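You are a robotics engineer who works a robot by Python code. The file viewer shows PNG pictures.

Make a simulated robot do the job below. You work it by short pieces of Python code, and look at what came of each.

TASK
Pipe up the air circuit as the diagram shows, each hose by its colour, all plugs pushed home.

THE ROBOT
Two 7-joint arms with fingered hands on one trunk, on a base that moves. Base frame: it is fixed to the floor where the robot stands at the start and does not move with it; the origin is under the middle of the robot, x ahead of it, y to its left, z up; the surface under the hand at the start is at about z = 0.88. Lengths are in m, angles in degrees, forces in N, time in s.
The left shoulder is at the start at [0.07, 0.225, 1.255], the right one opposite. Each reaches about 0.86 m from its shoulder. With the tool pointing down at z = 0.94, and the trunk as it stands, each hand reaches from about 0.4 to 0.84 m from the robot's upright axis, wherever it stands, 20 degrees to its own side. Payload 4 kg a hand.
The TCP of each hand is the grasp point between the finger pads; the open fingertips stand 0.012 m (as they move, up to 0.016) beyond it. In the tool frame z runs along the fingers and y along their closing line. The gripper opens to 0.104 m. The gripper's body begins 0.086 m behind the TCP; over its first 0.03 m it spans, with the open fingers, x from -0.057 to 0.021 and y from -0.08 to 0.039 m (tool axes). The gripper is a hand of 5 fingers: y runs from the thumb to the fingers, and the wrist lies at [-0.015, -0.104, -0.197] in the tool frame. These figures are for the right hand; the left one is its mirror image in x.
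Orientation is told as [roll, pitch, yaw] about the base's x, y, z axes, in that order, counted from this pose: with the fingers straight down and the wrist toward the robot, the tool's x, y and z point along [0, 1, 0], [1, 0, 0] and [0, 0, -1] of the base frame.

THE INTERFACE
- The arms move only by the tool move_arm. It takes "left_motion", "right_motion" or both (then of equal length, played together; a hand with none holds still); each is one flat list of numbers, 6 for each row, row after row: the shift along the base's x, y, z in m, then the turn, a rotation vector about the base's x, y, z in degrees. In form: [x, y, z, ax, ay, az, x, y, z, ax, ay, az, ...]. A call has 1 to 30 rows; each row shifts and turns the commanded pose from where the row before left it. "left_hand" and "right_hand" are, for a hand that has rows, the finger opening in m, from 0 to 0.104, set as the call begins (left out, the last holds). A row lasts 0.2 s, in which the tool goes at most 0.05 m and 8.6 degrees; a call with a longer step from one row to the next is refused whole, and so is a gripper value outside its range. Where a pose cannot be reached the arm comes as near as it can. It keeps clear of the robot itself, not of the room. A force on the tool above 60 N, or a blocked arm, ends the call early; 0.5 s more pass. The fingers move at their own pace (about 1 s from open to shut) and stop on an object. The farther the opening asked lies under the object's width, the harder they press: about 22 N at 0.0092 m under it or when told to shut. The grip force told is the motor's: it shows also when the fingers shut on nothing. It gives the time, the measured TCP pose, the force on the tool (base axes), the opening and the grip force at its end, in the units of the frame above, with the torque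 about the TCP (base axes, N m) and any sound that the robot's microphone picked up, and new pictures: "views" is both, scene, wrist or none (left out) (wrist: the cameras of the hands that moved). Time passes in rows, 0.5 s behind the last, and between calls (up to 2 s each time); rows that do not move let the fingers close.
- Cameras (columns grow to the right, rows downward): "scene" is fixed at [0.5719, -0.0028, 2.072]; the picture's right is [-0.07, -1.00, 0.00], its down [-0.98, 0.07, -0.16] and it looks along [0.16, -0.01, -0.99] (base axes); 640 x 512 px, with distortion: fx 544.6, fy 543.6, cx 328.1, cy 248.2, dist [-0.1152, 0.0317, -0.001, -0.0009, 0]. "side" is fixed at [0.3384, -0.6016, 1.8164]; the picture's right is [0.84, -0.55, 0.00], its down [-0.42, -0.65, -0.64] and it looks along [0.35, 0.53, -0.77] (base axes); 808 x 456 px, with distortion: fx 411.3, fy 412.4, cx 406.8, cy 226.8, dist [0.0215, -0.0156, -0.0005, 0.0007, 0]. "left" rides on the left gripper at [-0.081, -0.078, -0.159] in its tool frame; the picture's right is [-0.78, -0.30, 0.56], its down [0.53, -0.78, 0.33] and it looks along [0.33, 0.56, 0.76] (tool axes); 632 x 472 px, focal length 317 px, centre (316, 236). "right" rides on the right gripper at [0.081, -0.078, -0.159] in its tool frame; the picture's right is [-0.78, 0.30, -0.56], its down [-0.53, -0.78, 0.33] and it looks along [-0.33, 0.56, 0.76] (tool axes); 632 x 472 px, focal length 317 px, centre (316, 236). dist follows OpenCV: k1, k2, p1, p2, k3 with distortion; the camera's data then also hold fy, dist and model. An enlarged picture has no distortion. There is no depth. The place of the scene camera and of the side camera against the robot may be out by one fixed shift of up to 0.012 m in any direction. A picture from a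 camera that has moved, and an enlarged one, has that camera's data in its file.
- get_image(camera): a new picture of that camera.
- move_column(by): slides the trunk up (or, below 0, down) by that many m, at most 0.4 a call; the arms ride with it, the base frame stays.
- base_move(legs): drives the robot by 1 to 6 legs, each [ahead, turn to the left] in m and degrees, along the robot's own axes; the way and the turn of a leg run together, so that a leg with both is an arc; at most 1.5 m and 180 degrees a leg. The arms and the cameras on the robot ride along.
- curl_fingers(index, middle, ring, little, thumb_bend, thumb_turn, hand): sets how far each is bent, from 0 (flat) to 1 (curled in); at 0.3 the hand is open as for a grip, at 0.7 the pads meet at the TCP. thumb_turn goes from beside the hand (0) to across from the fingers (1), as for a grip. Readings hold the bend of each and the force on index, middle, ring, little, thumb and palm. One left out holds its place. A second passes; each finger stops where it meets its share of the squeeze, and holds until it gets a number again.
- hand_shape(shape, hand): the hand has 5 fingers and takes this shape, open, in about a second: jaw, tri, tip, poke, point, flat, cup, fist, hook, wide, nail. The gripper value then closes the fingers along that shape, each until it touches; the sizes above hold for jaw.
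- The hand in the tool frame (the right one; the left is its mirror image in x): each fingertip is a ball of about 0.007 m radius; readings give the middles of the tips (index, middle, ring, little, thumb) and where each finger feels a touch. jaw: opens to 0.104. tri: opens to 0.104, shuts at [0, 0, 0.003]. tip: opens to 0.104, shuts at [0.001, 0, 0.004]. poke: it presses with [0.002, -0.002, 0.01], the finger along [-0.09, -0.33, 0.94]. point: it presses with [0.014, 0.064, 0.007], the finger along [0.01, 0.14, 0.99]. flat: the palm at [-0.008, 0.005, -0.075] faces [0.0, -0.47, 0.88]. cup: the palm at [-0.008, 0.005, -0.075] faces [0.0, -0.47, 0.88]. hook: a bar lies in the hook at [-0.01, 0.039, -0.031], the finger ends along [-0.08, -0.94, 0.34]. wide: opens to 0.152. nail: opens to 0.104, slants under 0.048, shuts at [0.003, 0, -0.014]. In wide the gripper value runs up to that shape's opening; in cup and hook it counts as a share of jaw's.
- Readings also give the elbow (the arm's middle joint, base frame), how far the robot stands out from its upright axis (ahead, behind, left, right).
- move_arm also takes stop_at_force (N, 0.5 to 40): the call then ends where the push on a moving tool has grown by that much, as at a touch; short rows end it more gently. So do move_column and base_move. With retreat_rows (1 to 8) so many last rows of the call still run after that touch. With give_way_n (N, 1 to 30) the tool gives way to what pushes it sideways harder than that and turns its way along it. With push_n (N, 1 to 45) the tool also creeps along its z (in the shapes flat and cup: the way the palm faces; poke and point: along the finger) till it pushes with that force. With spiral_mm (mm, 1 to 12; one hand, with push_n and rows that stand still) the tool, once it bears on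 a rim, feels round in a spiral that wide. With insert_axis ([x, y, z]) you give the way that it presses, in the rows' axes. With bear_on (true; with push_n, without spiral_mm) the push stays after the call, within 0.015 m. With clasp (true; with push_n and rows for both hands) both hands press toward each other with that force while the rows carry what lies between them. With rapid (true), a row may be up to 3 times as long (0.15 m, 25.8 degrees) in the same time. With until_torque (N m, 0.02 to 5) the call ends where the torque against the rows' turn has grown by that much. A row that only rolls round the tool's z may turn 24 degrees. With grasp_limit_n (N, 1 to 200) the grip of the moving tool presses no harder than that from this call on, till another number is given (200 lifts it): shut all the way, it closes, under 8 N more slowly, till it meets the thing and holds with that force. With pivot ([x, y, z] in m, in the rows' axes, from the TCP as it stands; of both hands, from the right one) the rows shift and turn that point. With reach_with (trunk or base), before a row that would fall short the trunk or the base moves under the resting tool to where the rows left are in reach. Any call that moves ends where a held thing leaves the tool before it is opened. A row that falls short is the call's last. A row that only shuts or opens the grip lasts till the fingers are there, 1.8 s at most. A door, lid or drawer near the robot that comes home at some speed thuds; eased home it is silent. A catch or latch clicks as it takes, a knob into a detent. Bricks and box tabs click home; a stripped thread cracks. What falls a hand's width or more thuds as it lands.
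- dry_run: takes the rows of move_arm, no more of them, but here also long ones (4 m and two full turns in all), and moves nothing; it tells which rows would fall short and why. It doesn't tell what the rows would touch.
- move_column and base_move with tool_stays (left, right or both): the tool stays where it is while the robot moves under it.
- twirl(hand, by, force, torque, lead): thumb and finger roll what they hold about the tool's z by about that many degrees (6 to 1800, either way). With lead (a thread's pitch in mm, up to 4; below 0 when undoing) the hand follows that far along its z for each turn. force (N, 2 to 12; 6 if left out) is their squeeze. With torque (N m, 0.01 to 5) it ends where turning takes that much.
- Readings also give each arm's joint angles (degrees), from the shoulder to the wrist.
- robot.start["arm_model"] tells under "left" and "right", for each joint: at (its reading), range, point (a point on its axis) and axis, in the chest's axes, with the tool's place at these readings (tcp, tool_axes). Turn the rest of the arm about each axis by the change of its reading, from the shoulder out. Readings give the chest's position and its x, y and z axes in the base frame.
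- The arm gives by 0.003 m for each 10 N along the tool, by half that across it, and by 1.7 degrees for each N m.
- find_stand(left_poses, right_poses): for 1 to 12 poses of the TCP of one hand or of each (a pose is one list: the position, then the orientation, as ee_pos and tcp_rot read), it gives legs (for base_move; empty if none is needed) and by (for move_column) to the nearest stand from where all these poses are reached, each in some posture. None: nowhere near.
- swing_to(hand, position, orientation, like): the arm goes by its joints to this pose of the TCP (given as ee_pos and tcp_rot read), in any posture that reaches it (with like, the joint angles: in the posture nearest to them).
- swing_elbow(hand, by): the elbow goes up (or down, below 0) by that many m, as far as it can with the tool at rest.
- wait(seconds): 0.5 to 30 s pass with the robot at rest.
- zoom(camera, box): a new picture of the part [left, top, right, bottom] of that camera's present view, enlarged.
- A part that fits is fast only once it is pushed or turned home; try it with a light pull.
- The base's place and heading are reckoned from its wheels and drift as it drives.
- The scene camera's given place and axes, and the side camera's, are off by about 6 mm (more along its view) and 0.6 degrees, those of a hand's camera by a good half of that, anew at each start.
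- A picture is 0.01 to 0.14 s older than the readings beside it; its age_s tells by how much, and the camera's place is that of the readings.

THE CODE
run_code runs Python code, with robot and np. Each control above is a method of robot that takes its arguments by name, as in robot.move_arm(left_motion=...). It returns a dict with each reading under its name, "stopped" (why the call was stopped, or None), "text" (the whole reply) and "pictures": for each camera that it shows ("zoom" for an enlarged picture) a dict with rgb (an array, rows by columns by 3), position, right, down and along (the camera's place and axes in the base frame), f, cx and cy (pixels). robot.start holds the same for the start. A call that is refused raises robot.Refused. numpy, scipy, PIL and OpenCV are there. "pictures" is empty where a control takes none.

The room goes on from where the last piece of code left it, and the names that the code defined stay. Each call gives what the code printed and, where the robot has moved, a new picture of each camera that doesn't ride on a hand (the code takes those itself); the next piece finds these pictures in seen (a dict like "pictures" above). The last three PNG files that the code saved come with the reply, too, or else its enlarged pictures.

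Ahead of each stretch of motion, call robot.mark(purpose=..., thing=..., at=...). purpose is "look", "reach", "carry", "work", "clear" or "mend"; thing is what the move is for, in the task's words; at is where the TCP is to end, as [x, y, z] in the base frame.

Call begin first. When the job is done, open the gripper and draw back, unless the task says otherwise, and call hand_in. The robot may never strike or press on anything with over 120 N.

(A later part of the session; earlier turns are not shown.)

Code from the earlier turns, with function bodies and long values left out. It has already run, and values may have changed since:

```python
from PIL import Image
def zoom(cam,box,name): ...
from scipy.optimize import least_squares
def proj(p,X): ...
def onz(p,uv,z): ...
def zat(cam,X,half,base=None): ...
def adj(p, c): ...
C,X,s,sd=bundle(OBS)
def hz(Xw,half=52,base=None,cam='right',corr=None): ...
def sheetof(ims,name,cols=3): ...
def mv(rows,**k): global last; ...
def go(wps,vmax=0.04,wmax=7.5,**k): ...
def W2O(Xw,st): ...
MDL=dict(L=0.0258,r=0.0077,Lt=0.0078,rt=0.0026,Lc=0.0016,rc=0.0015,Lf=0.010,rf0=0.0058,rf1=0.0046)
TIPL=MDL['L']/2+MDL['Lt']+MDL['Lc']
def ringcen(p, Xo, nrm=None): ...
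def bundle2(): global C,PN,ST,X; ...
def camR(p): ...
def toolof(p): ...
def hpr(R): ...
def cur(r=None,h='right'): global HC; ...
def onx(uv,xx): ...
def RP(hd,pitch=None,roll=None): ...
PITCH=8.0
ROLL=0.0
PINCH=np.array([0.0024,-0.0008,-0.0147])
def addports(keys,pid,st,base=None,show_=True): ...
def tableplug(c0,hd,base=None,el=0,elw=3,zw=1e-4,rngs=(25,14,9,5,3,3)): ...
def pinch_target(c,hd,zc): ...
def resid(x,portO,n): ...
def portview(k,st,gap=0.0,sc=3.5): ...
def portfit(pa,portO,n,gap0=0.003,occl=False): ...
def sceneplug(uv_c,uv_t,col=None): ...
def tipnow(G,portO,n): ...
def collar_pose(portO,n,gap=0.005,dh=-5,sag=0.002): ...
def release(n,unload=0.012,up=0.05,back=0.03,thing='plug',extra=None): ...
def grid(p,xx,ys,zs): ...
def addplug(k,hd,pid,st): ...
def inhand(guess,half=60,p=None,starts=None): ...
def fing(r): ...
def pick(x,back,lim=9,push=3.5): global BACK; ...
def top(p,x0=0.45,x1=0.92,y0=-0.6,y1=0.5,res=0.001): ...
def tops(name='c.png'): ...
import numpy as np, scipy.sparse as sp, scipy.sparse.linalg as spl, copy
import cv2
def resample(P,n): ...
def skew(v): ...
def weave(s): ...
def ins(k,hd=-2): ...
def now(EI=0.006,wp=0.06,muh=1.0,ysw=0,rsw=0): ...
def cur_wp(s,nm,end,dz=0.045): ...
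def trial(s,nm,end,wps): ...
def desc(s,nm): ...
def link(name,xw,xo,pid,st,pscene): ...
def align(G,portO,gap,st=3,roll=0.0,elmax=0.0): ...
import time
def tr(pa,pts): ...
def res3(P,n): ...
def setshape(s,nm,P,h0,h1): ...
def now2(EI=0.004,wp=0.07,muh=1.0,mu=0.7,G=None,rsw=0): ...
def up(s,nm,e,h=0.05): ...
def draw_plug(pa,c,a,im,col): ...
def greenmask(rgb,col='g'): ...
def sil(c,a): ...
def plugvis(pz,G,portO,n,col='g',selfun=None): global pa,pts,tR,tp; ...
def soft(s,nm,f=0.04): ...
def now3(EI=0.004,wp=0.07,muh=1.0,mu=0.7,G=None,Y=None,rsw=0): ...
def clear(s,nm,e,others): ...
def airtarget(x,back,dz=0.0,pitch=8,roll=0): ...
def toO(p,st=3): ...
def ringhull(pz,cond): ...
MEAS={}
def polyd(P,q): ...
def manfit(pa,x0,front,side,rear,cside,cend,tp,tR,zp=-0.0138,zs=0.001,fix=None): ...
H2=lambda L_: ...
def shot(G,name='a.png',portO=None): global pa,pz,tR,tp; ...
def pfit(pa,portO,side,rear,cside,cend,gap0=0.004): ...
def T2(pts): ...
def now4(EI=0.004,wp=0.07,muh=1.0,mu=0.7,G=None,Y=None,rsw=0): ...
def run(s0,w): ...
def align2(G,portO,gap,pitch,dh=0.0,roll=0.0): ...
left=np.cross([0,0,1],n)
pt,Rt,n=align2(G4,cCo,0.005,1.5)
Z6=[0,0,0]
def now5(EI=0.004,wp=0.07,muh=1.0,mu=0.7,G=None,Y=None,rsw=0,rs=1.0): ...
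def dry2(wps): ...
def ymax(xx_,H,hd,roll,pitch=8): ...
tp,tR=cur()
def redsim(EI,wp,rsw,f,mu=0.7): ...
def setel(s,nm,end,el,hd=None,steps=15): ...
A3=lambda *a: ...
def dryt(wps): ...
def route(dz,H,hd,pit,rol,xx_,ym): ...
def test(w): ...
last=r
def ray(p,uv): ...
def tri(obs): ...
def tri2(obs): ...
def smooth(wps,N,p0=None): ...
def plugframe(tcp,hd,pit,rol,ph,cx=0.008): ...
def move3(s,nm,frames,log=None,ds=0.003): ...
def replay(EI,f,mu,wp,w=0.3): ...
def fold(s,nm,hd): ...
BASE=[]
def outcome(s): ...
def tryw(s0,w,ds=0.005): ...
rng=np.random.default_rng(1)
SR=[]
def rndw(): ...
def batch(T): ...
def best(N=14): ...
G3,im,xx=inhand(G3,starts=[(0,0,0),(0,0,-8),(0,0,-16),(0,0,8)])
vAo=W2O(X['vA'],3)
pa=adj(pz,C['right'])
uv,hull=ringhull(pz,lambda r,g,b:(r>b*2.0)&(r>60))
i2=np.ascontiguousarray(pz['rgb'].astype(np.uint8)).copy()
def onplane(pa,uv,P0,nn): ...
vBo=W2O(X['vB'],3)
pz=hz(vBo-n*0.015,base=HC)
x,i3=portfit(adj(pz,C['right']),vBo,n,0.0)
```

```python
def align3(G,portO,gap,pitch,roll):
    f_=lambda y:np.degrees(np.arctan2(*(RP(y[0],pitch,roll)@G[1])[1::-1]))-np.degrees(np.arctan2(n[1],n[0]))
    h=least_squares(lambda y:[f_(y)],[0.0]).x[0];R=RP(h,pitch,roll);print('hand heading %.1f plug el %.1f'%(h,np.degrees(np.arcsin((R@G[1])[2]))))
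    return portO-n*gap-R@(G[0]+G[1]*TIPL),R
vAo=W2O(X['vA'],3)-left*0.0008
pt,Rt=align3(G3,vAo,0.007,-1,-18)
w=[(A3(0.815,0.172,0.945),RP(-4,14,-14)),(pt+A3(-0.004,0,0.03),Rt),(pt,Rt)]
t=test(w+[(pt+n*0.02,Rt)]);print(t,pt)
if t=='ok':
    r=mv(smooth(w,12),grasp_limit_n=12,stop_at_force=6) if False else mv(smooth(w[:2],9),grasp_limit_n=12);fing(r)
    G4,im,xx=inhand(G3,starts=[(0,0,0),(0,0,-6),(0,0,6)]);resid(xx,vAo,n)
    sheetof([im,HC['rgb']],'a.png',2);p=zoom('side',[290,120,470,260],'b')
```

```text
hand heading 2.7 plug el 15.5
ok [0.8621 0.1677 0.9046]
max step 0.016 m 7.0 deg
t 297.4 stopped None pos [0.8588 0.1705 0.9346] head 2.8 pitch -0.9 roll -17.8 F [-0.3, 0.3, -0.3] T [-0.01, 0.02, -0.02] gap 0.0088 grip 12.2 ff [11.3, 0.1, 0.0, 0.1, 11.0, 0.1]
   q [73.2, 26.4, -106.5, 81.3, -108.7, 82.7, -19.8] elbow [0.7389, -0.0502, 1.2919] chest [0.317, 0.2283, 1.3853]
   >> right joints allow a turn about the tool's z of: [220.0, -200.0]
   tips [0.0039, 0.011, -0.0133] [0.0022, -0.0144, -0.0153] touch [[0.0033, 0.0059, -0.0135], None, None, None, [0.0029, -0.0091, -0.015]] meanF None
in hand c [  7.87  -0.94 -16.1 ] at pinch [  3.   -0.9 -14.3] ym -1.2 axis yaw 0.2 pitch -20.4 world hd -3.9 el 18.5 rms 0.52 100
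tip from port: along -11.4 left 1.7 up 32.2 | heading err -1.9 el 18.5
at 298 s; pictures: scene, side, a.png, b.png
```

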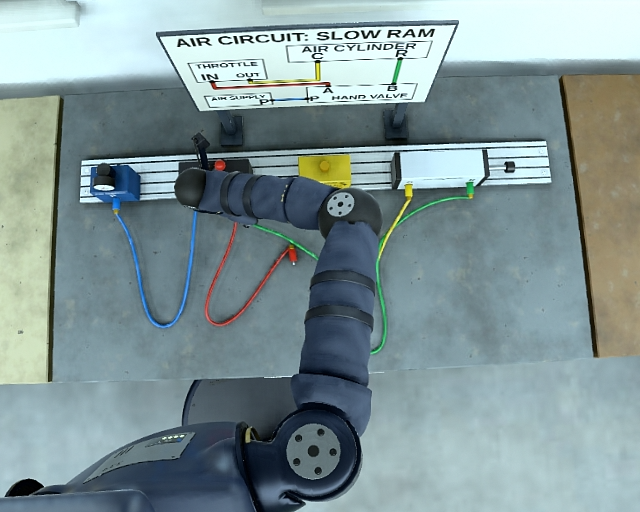

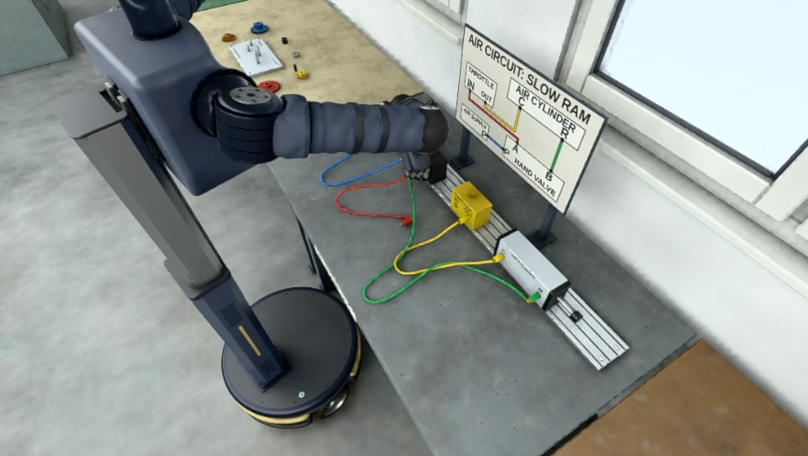

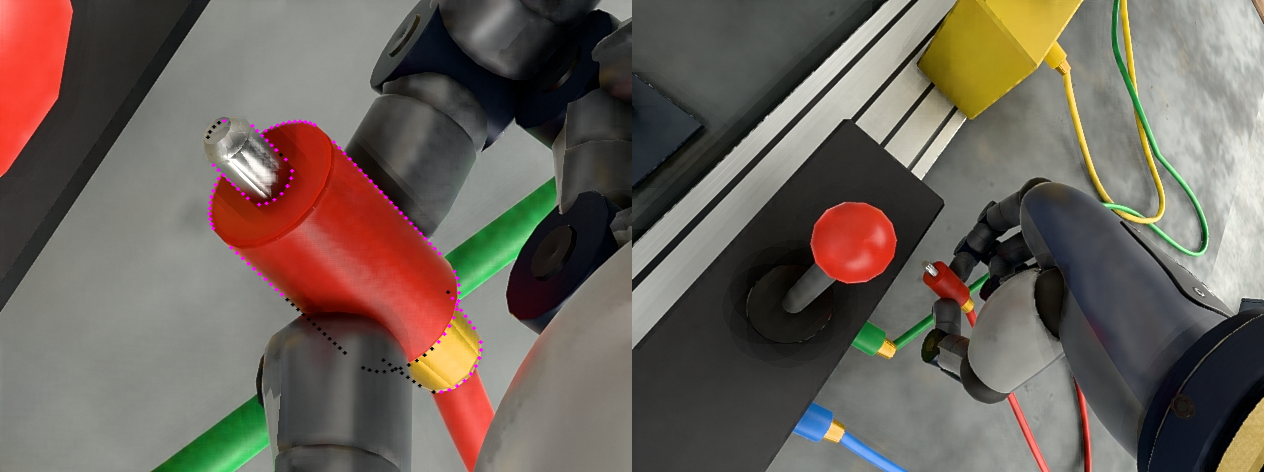

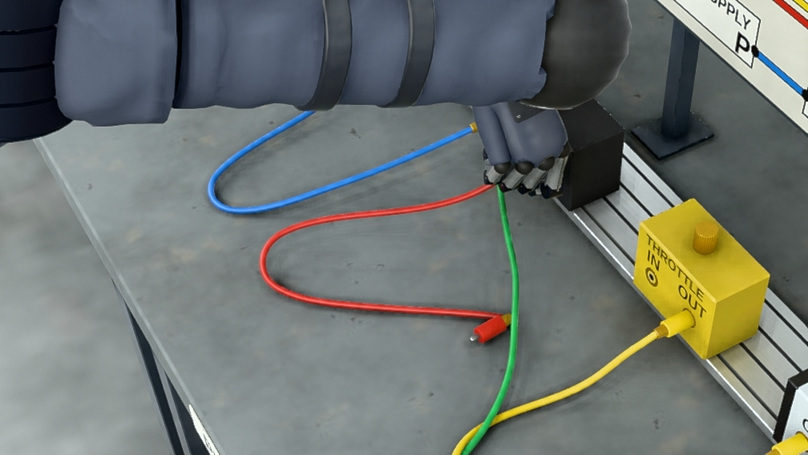

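```python
pt,Rt=align3(G4,vAo,0.005,-3.5,-18)
r=go([(pt+A3(-0.002,0,0.012),Rt),(pt,Rt)],vmax=0.01,stop_at_force=6);fing(r)
d=tipnow(G4,vAo,n);shot(G4)
cv2.imwrite('b.png',HC['rgb'][...,::-1].astype(np.uint8))
```

```text
hand heading 4.5 plug el 15.9
t 299.4 stopped None pos [0.8653 0.1663 0.9047] head 4.6 pitch -3.3 roll -18.2 F [0.3, 0.4, 0.0] T [0.0, 0.01, -0.02] gap 0.008 grip 11.4 ff [10.7, 0.1, 0.0, 0.0, 11.3, 0.0]
   q [70.2, 24.3, -106.9, 74.1, -108.1, 79.8, -26.2] elbow [0.736, -0.0381, 1.2772] chest [0.3169, 0.2281, 1.3853]
   >> right joints allow a turn about the tool's z of: [220.0, -200.0]
   tips [0.0041, 0.011, -0.0127] [0.0017, -0.0132, -0.0148] touch [[0.0038, 0.0062, -0.0147], None, None, None, [0.0031, -0.0084, -0.0154]] meanF None
tip (if unslipped) along -7.2 left -1.0 up 0.5
at 300 s; pictures: scene, side, a.png, b.png
```

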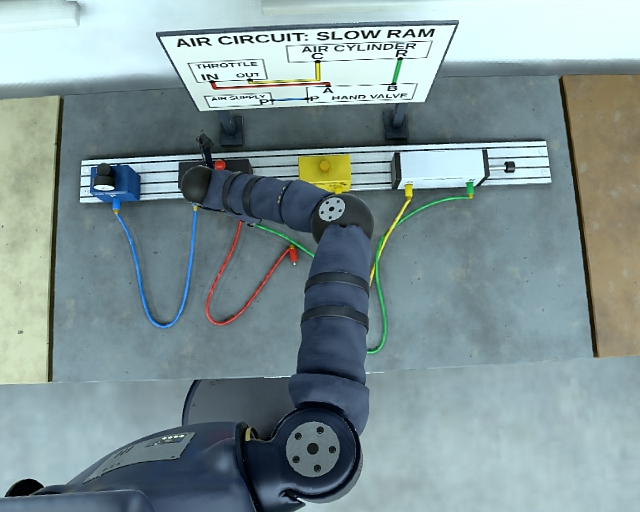

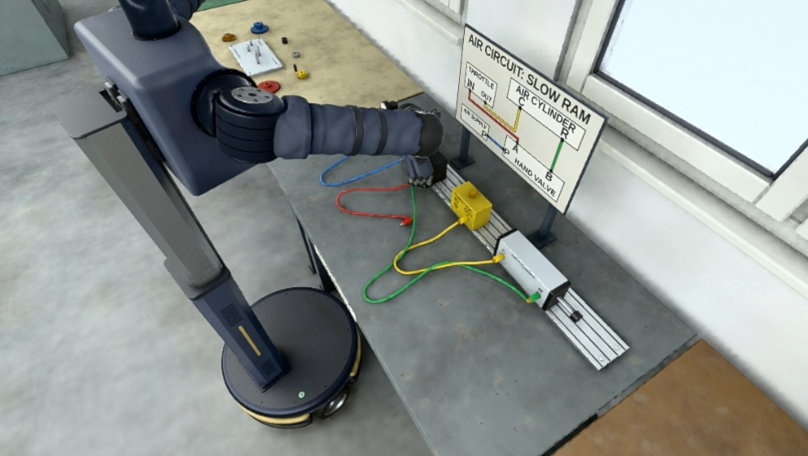

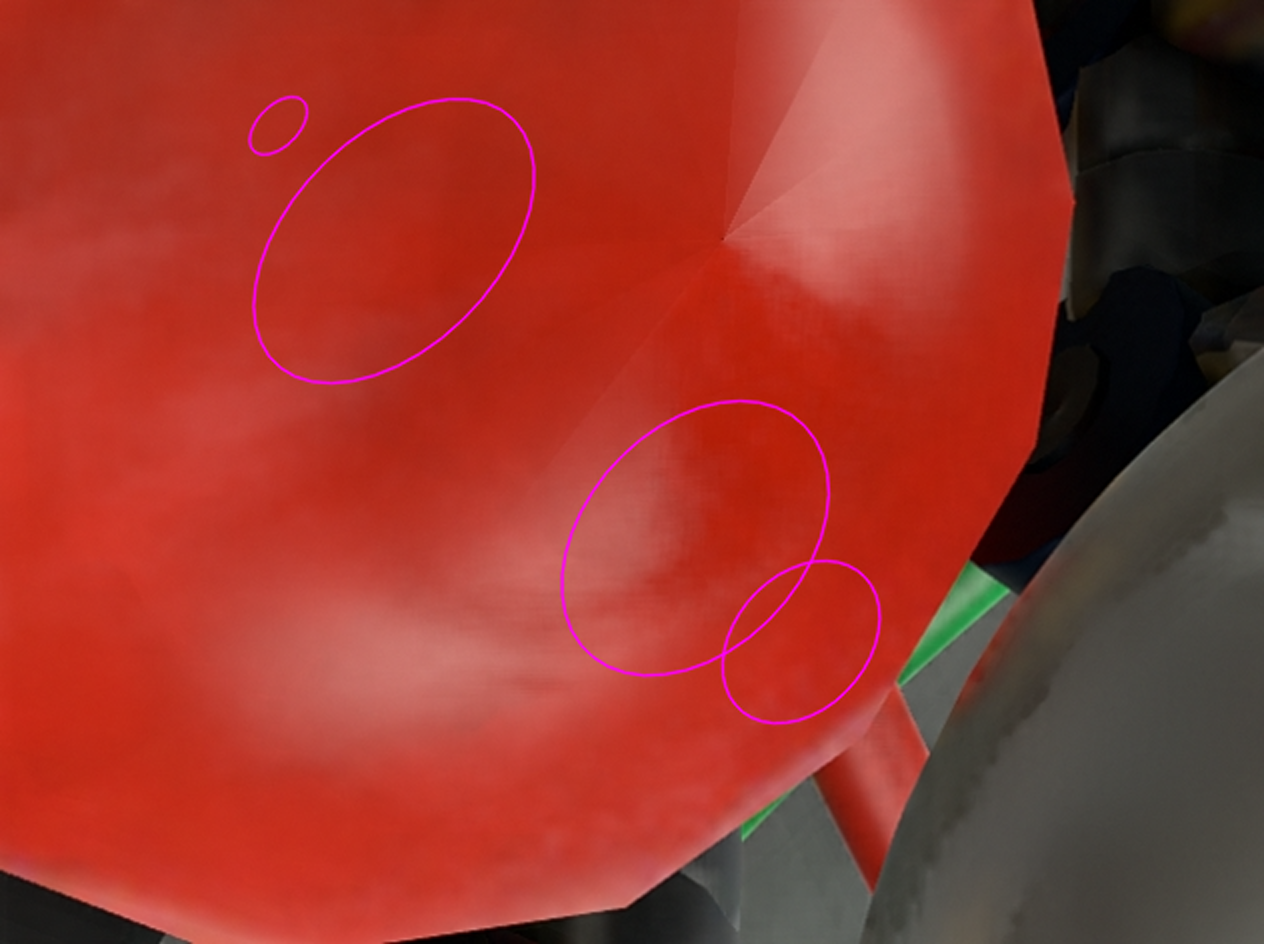

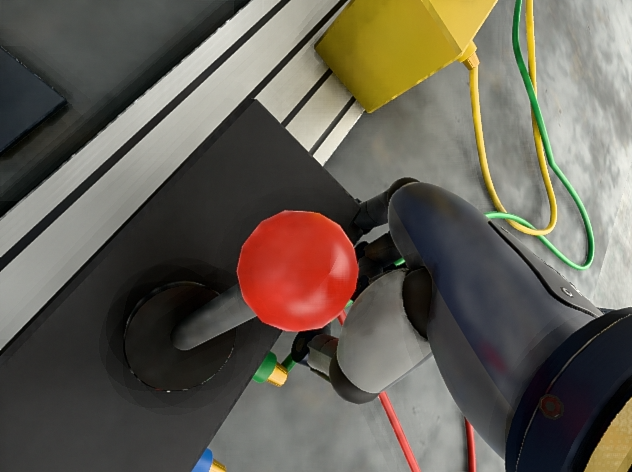

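```python
ps=adj(robot.get_image(camera='side')['pictures']['side'],C['side']);psc=adj(robot.get_image(camera='scene')['pictures']['scene'],C['scene'])
ph=adj(HC,C['right']);ball,e=tri([(ph,(298,271)),(toO(psc),(219,165))]);rb=np.linalg.norm(ball-ph['position'])*60/317/np.sqrt(1+(60/317)**2);print('ball',ball,e,'r',rb,'in tool',(tR.T@(ball-tp)).round(3))
p,R=cur()
robot.mark(purpose='work',thing='red plug into valve port A',at=[float(v) for v in p+n*0.014+[0,0,0.006]])
rows=[list(n*0.003+left*0.001+A3(0,0,-0.0003))+Z6,list(n*0.003)+Z6,list(n*0.0025)+Z6,list(n*0.0025+A3(0,0,0.0005))+Z6,[0]*6,[0]*6]
r=mv(rows,stop_at_force=6);fing(r)
d=tipnow(G4,vAo,n);shot(G4)
```

```text
ball [0.9286 0.1875 1.028 ] [0.3, 0.3] r 0.0101876148912696 in tool [ 0.062 -0.054 -0.116]
t 301.1 stopped None pos [0.8724 0.166  0.9038] head 4.6 pitch -3.3 roll -18.2 F [-4.8, 0.5, -1.0] T [0.03, -0.07, -0.02] gap 0.0078 grip 11.5 ff [11.8, 0.0, 0.0, 0.0, 12.1, 0.0]
   q [70.1, 23.4, -106.6, 71.6, -107.6, 79.6, -28.0] elbow [0.7359, -0.0332, 1.2734] chest [0.3152, 0.228, 1.3859]
   >> right joints allow a turn about the tool's z of: [70.0, -210.0]
   tips [0.0029, 0.0114, -0.0129] [0.0018, -0.0131, -0.0154] touch [[0.0029, 0.0066, -0.0144], None, None, None, [0.0021, -0.0086, -0.0146]] meanF [-4.66, -0.25, -0.14]
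tip (if unslipped) along 1.2 left -0.6 up 0.2
at 301 s; pictures: scene, side, a.png
```

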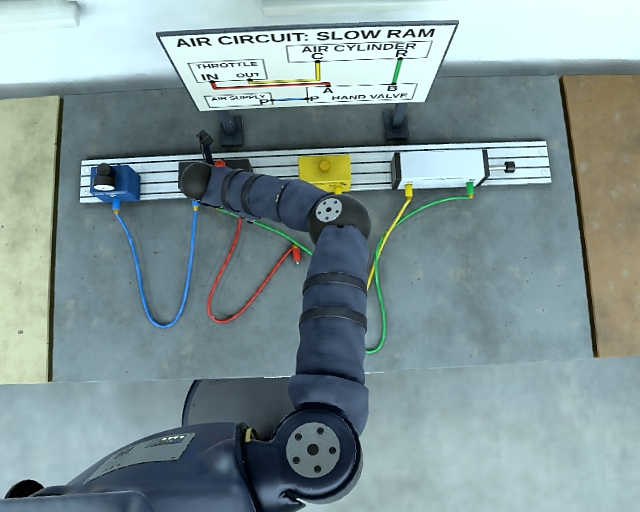

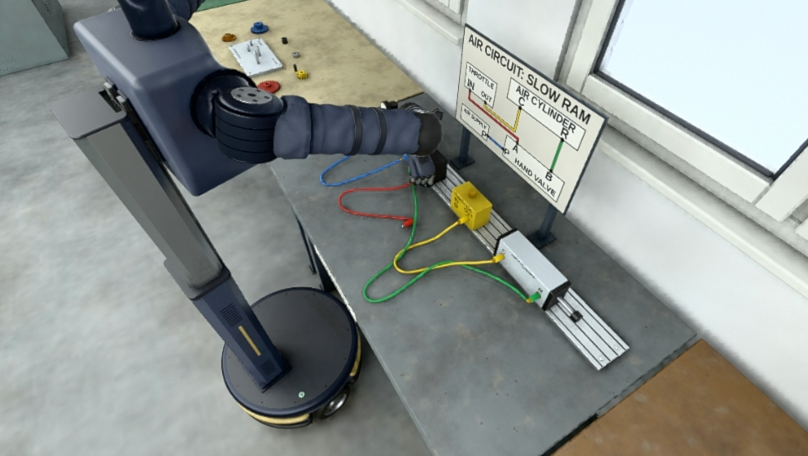

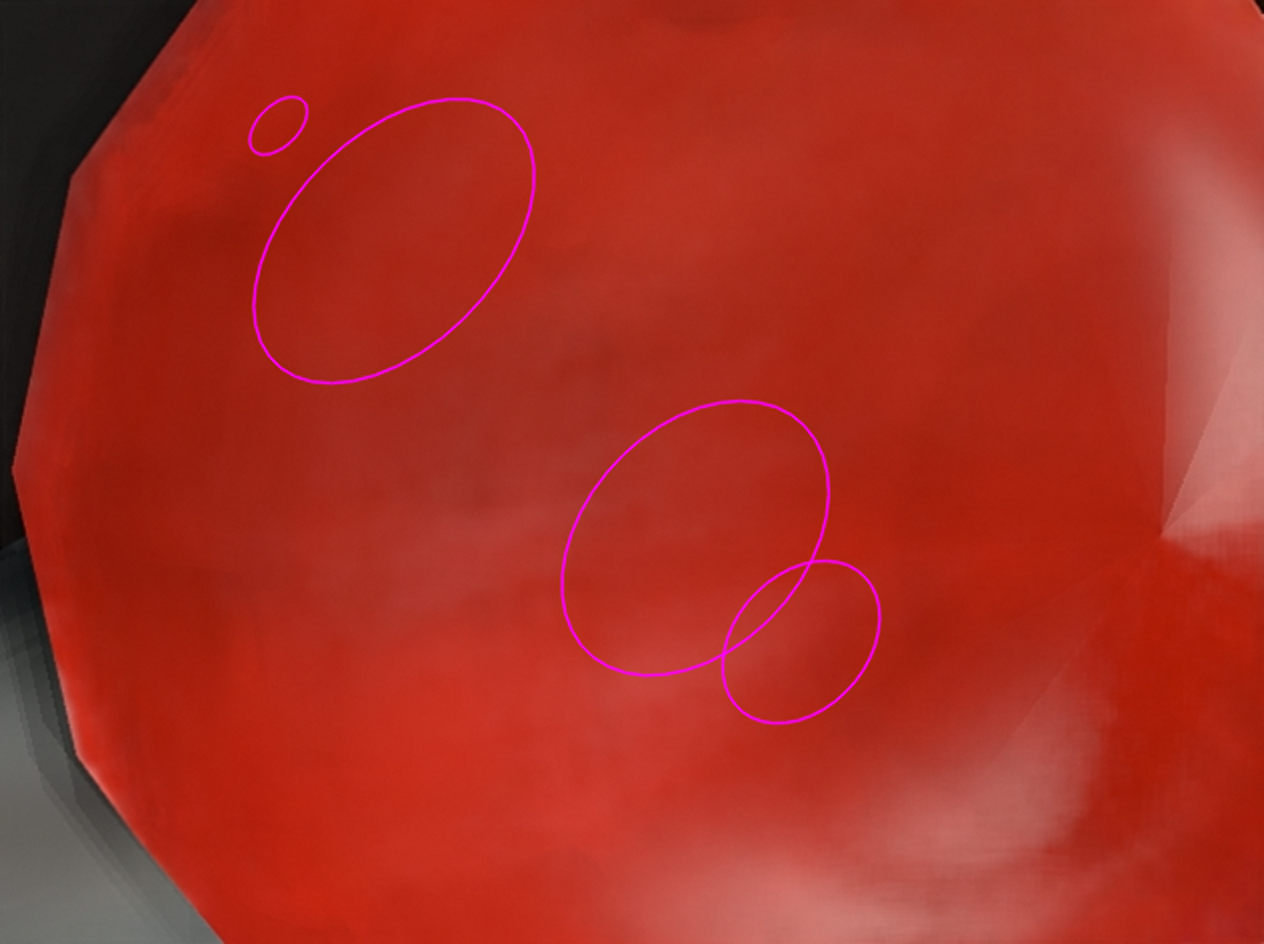

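```python
import inspect
print(G4); print(vAo,n,left)
print(cur())
```

```text
(array([ 0.0079, -0.0009, -0.0161]), array([ 0.9371,  0.0025, -0.3489]))
[0.8983 0.1631 0.9255] [ 0.9994 -0.0356  0.    ] [ 0.0356  0.9994 -0.    ]
(array([0.8696, 0.1665, 0.9047]), array([[ 0.995 ,  0.0586, -0.0811],
       [ 0.0808, -0.9489,  0.3051],
       [-0.0591, -0.3101, -0.9489]]))
at 301 s; pictures: none, as the robot has not moved
```

```python
tipnow(G4,vAo,n)
a,b=portview('vA',3,0.013,3.0)
sheetof([a,b],'b.png',2)
shot(G4,portO=vAo)
```

```text
tip (if unslipped) along 1.2 left -0.6 up 0.2
at 301 s; pictures: b.png, a.png
```

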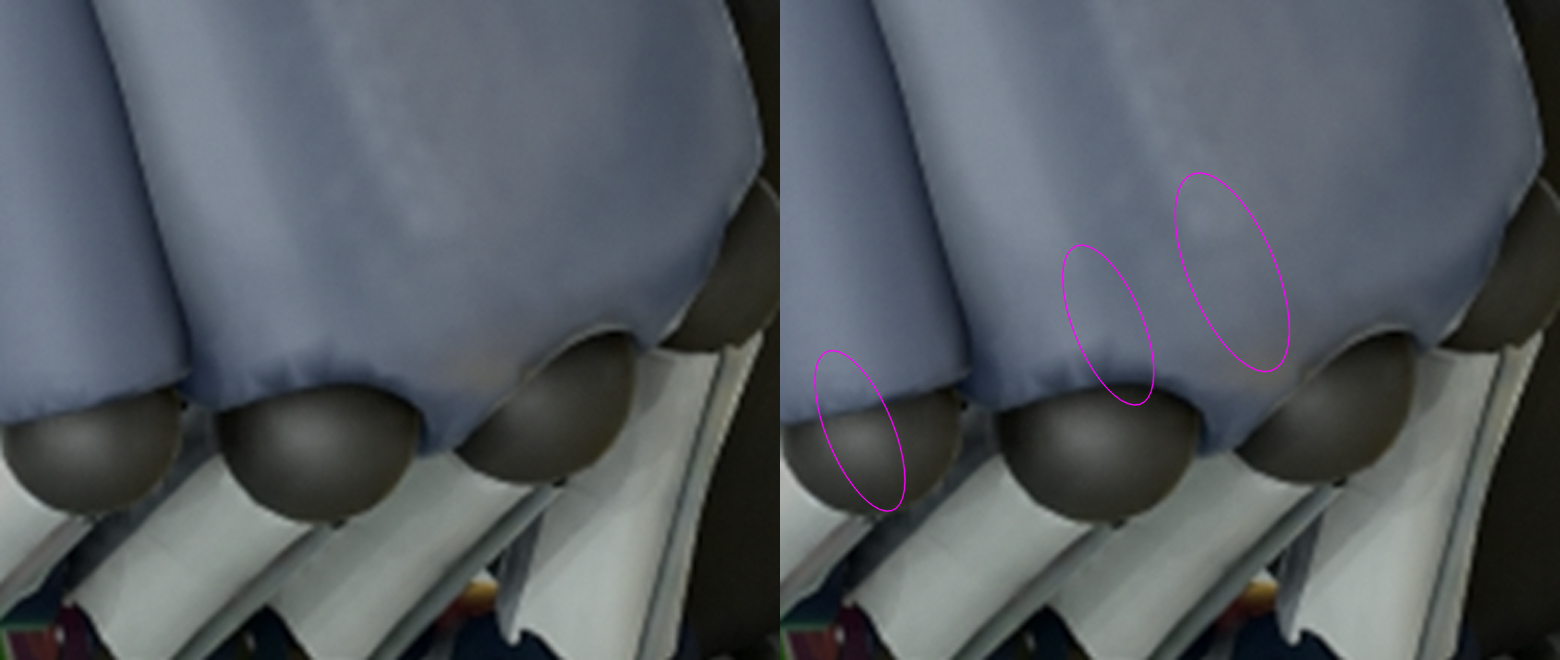

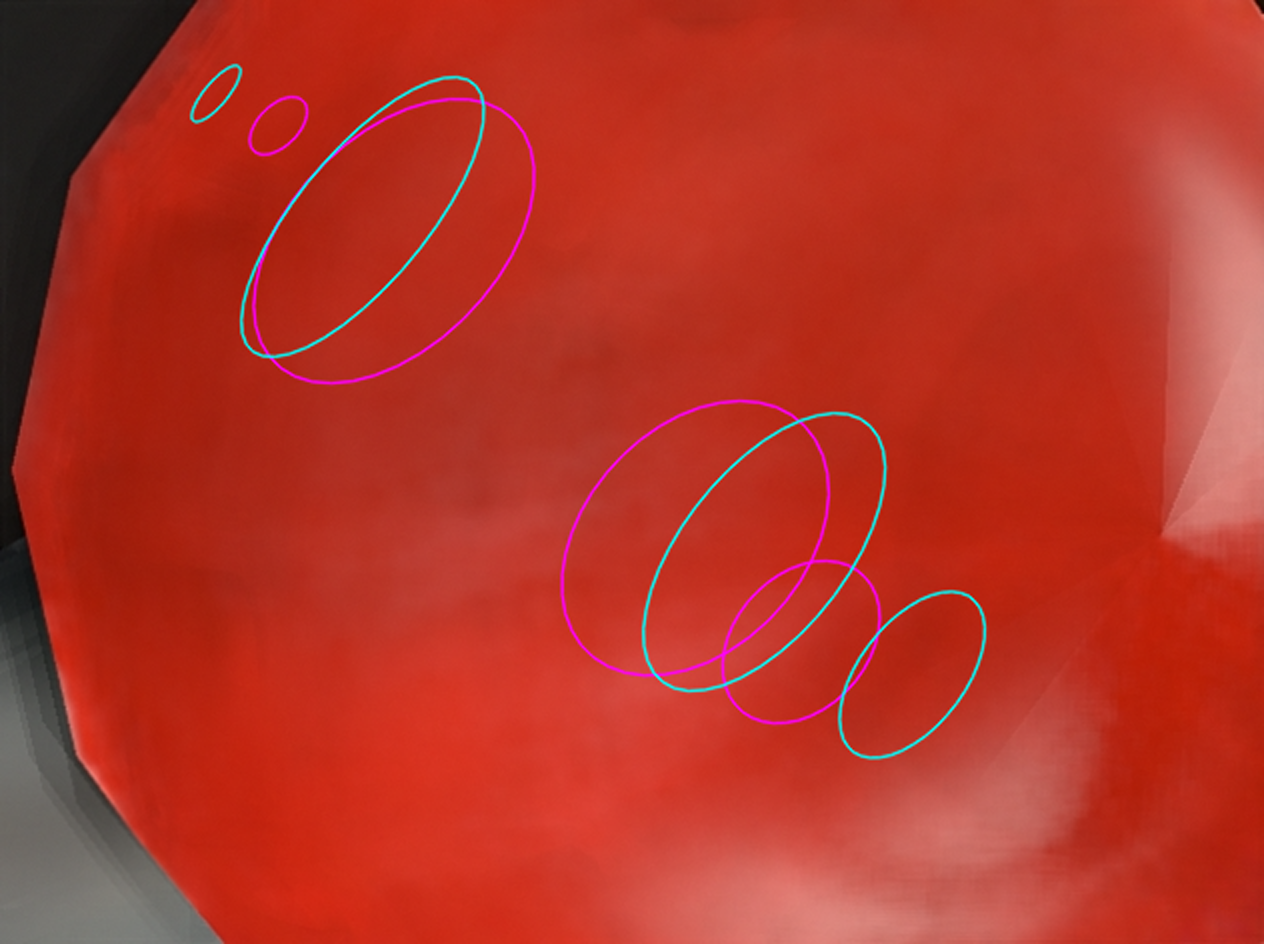

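```python
p,R=cur()
Image.fromarray(HC['rgb'].astype(np.uint8)).resize((1264,944)).save('a.png')
ps=zat('scene',X['vA']+[-0.03,0,0.02],50)
Image.fromarray(ps['rgb'].astype(np.uint8)).save('b.png')
ball=np.array([0.9286,0.1875,1.028])
print('ball in tool',(R.T@(ball-p)).round(4), 'cam',HC['position'], np.linalg.norm(np.array(HC['position'])-ball))
print(last['text'])
print(PINCH,TIPL,MDL,PITCH,ROLL)
```

```text
ball in tool [ 0.0531 -0.0547 -0.1154] cam [0.9595 0.1984 1.0758] 0.05795222170029384
time_s: 301.1
left_ee_pos: [0.8032, 0.5928, 1.3951]
left_tcp_rot: [0.0, 0.1, 11.3]
left_force: [-0.1, -0.5, 0.0]
left_mean force: [-0.31, 0.0, -0.01]
left_ft_torque: [0.0, 0.03, -0.01]
left_finger_gap: 0.1036
left_finger_force: 0.1
left_shape: jaw
left_bend: [0.3, 0.3, 0.3, 0.3, 0.3, 0.97]
left_finger forces: [0.1, 0.1, 0.0, 0.0, 0.1, 0.0]
left_fingertips: [[-0.0067, 0.0575, 0.0031], [0.011, 0.0591, 0.0047], [0.0278, 0.0603, 0.0005], [0.0424, 0.057, -0.0189], [0.0006, -0.0592, 0.0016]]
left_joint angles: [84.0, 46.0, -41.6, 102.5, 64.1, -108.6, 39.7]
left_elbow: [0.5304, 0.7316, 1.3757]
right_ee_pos: [0.8724, 0.166, 0.9038]
right_tcp_rot: [-3.5, 18.2, -86.5]
right_force: [-4.8, 0.5, -1.0]
right_mean force: [-4.66, -0.25, -0.14]
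right_ft_torque: [0.03, -0.07, -0.02]
right_finger_gap: 0.0078
right_finger_force: 11.5
right_shape: nail
right_bend: [0.74, 1.0, 1.0, 1.0, 0.5, 1.0]
right_finger forces: [11.8, 0.0, 0.0, 0.0, 12.1, 0.0]
right_fingertips: [[0.0029, 0.0114, -0.0129], [-0.0079, -0.0015, -0.0591], [-0.0255, -0.0037, -0.0651], [-0.0352, -0.0063, -0.0701], [0.0018, -0.0131, -0.0154]]
right_touch: [[0.0029, 0.0066, -0.0144], -, -, -, [0.0021, -0.0086, -0.0146]]
right_joint angles: [70.1, 23.4, -106.6, 71.6, -107.6, 79.6, -28.0]
right_elbow: [0.7359, -0.0332, 1.2734]
right joints allow a turn about the tool's z of: [70.0, -210.0]
trunk travel left (down, up): [-0.881, 0.059]
robot x, y, heading: [0.3136, 0.2273, 11.2]
stands out: [0.626, 0.27, 0.535, 0.416]
chest position: [0.3152, 0.228, 1.3859]
chest axes: [[0.9805, 0.1964, 0.0006], [-0.1964, 0.9805, -0.0002], [-0.0006, 0.0001, 1.0]]
[ 0.0024 -0.0008 -0.0147] 0.021656138602618082 {'L': np.float64(0.02581390649719959), 'r': np.float64(0.007523908884689855), 'Lt': np.float64(0.007149185324065068), 'rt': np.float64(0.002752408675567542), 'Lc': np.float64(0.0016000000299532182), 'rc': np.float64(0.0015000964962427576), 'Lf': np.float64(0.010359029150222573), 'rf0': np.float64(0.005532124933804059), 'rf1': np.float64(0.004466671737374276)} 8.0 0.0
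at 301 s; pictures: a.png, b.png
```

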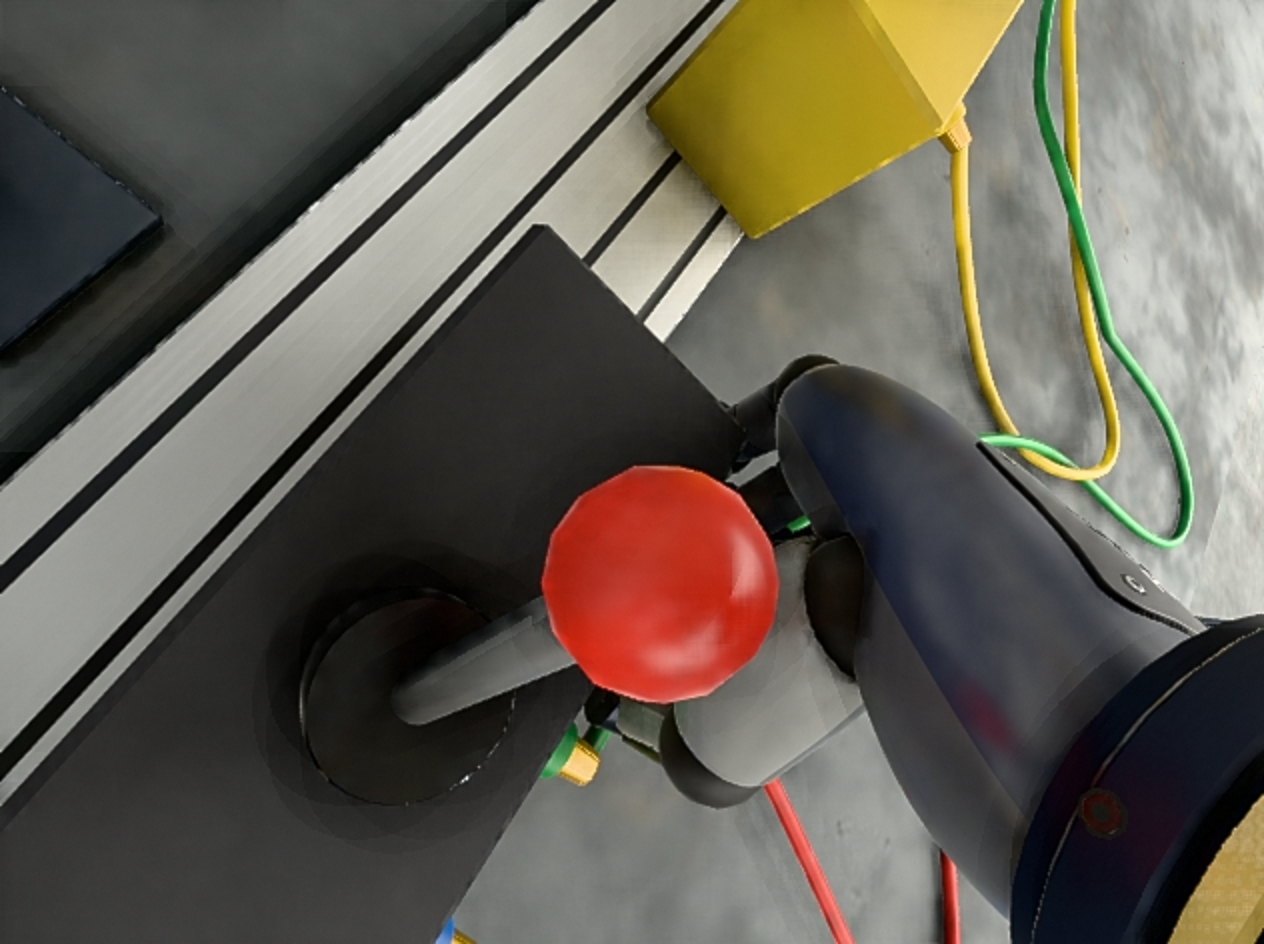

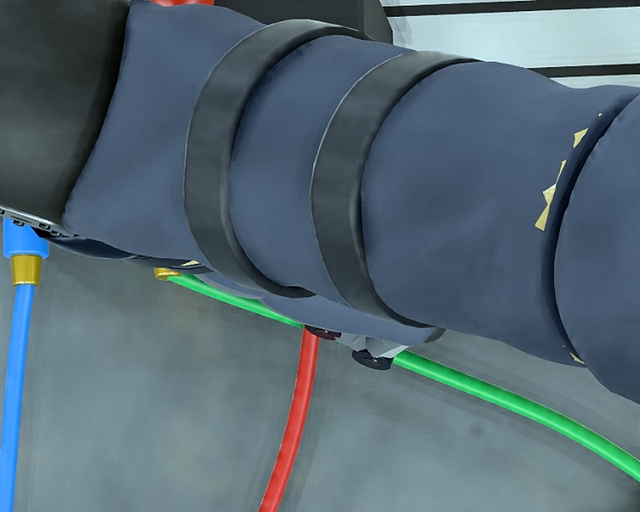

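```python
robot.mark(purpose='work',thing='red plug into valve port A',at=[0.880,0.166,0.911])
p,R=cur();pin=p+R@PINCH;print('pinch rel port',((pin-vAo)@np.array([n,left,[0,0,1]]).T*1000).round(1))
st=n*0.0004+np.array([0,0,0.0025])
r=mv([list(st)+[0,0,0]]*3+[[0]*6]*2);fing(r)
p,R=cur();pin=p+R@PINCH;print('pinch rel port',((pin-vAo)@np.array([n,left,[0,0,1]]).T*1000).round(1),hpr(R))
shot(G4,portO=vAo)
```

```text
pinch rel port [-25.2  -1.   -6.8]
t 302.2 stopped None pos [0.8728 0.1666 0.9096] head 4.6 pitch -3.6 roll -18.2 F [-5.8, -0.1, -2.8] T [0.04, 0.02, -0.02] gap 0.0077 grip 12.0 ff [11.8, 0.0, 0.0, 0.1, 10.0, 0.0]
   q [70.7, 23.8, -106.4, 72.3, -107.1, 80.3, -28.0] elbow [0.7363, -0.035, 1.2798] chest [0.3155, 0.2278, 1.3859]
   >> right joints allow a turn about the tool's z of: [80.0, -200.0]
   tips [0.0029, 0.0114, -0.0129] [0.0016, -0.013, -0.0163] touch [[0.0033, 0.0064, -0.0131], None, None, None, [0.0015, -0.0081, -0.0149]] meanF [-5.73, -0.57, -3.16]
pinch rel port [-25.6  -1.7  -2.1] [  4.66  -3.71 -18.11]
at 302 s; pictures: scene, side, a.png
```

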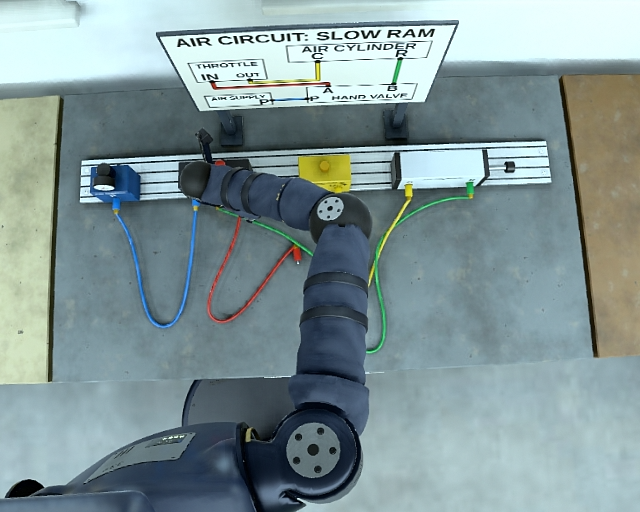

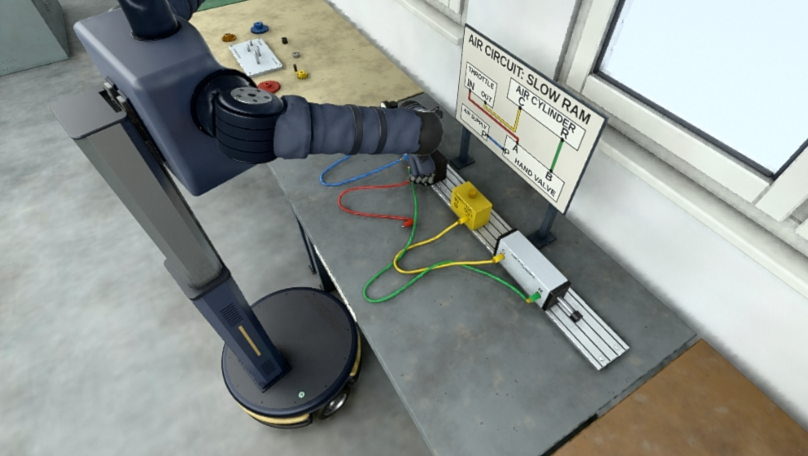

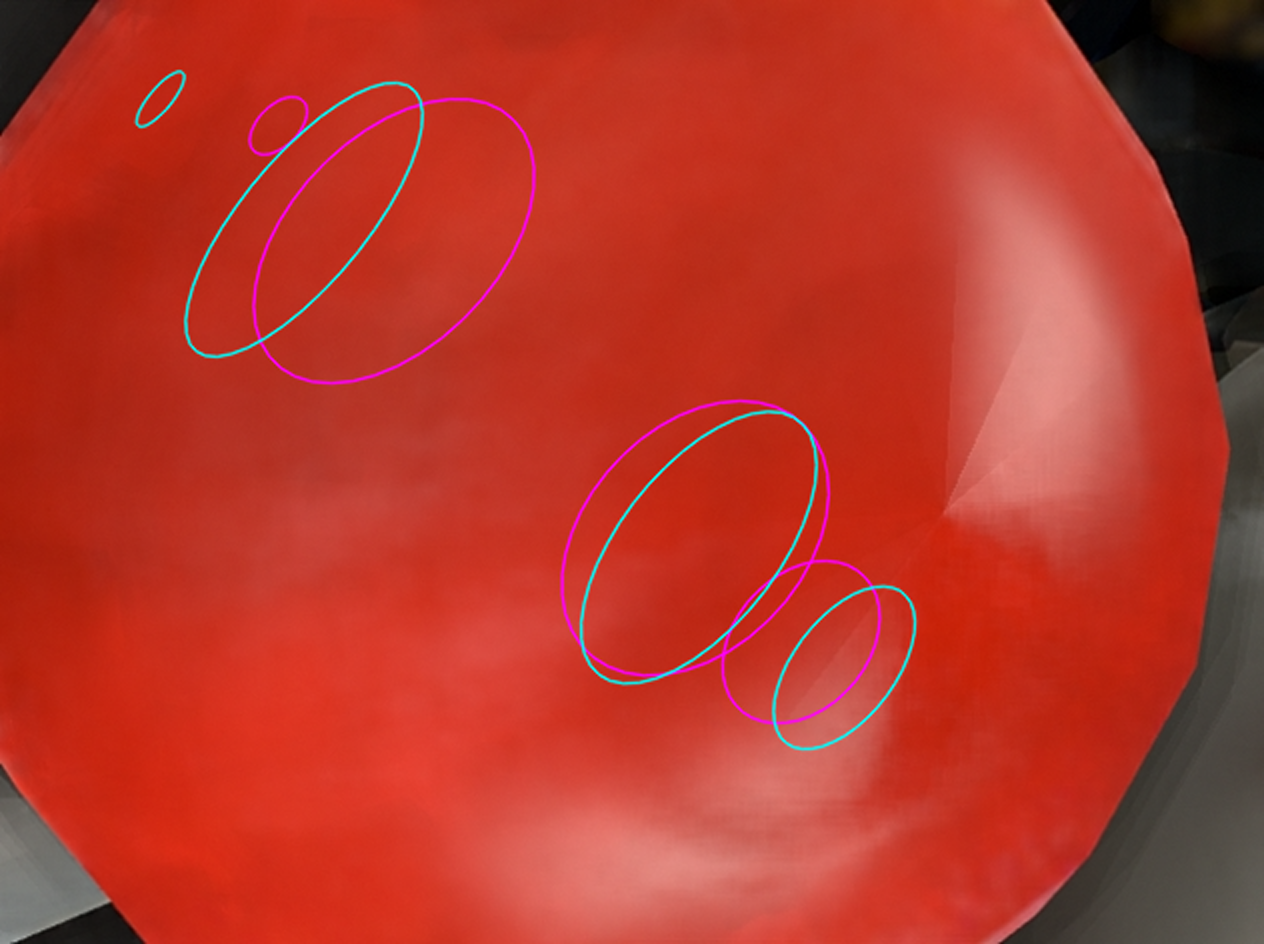

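```python
st=n*0.0012+left*0.0005+np.array([0,0,0.0010])
st2=n*0.0019+left*0.0002
r=mv([list(st)+[0,0,0]]*2+[list(st2)+[0,0,0]]*3+[[0]*6]*2);fing(r)
p,R=cur();pin=p+R@PINCH;print('pinch rel port',((pin-vAo)@np.array([n,left,[0,0,1]]).T*1000).round(1),hpr(R))
```

```text
t 303.9 stopped None pos [0.8795 0.1665 0.9109] head 4.6 pitch -3.5 roll -18.2 F [-7.6, -2.9, -0.7] T [0.03, -0.08, -0.1] gap 0.0077 grip 11.9 ff [11.2, 0.0, 0.0, 0.0, 8.2, 0.1]
   q [70.9, 22.9, -106.1, 70.0, -106.6, 80.4, -29.6] elbow [0.7376, -0.0305, 1.2771] chest [0.3138, 0.2271, 1.3853]
   >> right joints allow a turn about the tool's z of: [70.0, -210.0]
   tips [0.0035, 0.0102, -0.0126] [0.0025, -0.0129, -0.0154] touch [[0.0038, 0.0072, -0.0138], None, None, None, [0.0016, -0.0078, -0.0148]] meanF [-7.35, -1.99, -1.45]
pinch rel port [-17.8   0.5   0.8] [  4.5   -3.54 -18.03]
at 304 s; pictures: scene, side
```

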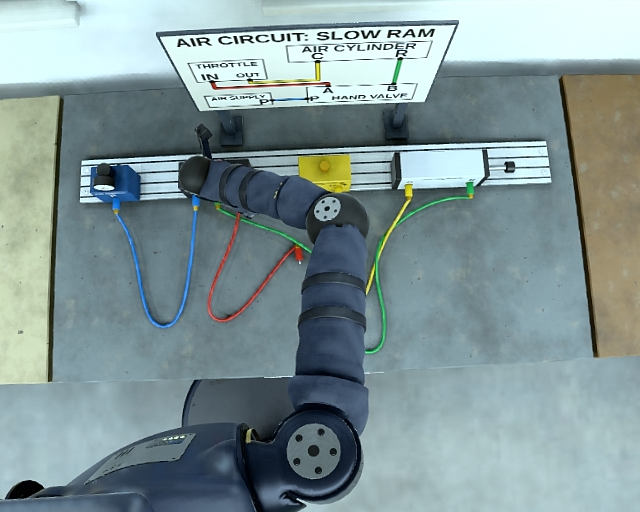

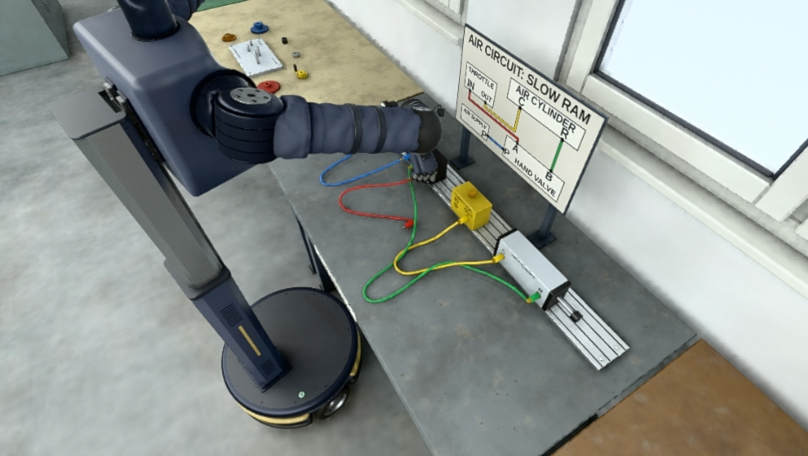

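```python
p,R=cur();print(p,last['right_ee_pos'])
Image.fromarray(HC['rgb'].astype(np.uint8)).resize((1264,944)).save('b.png')
print('ball in tool',(R.T@(ball-p)).round(4))
shot(G4,portO=vAo)
```

```text
[0.877  0.1677 0.9123] [0.8795, 0.1665, 0.9109]
ball in tool [ 0.0458 -0.0517 -0.1081]
at 304 s; pictures: b.png, a.png
```

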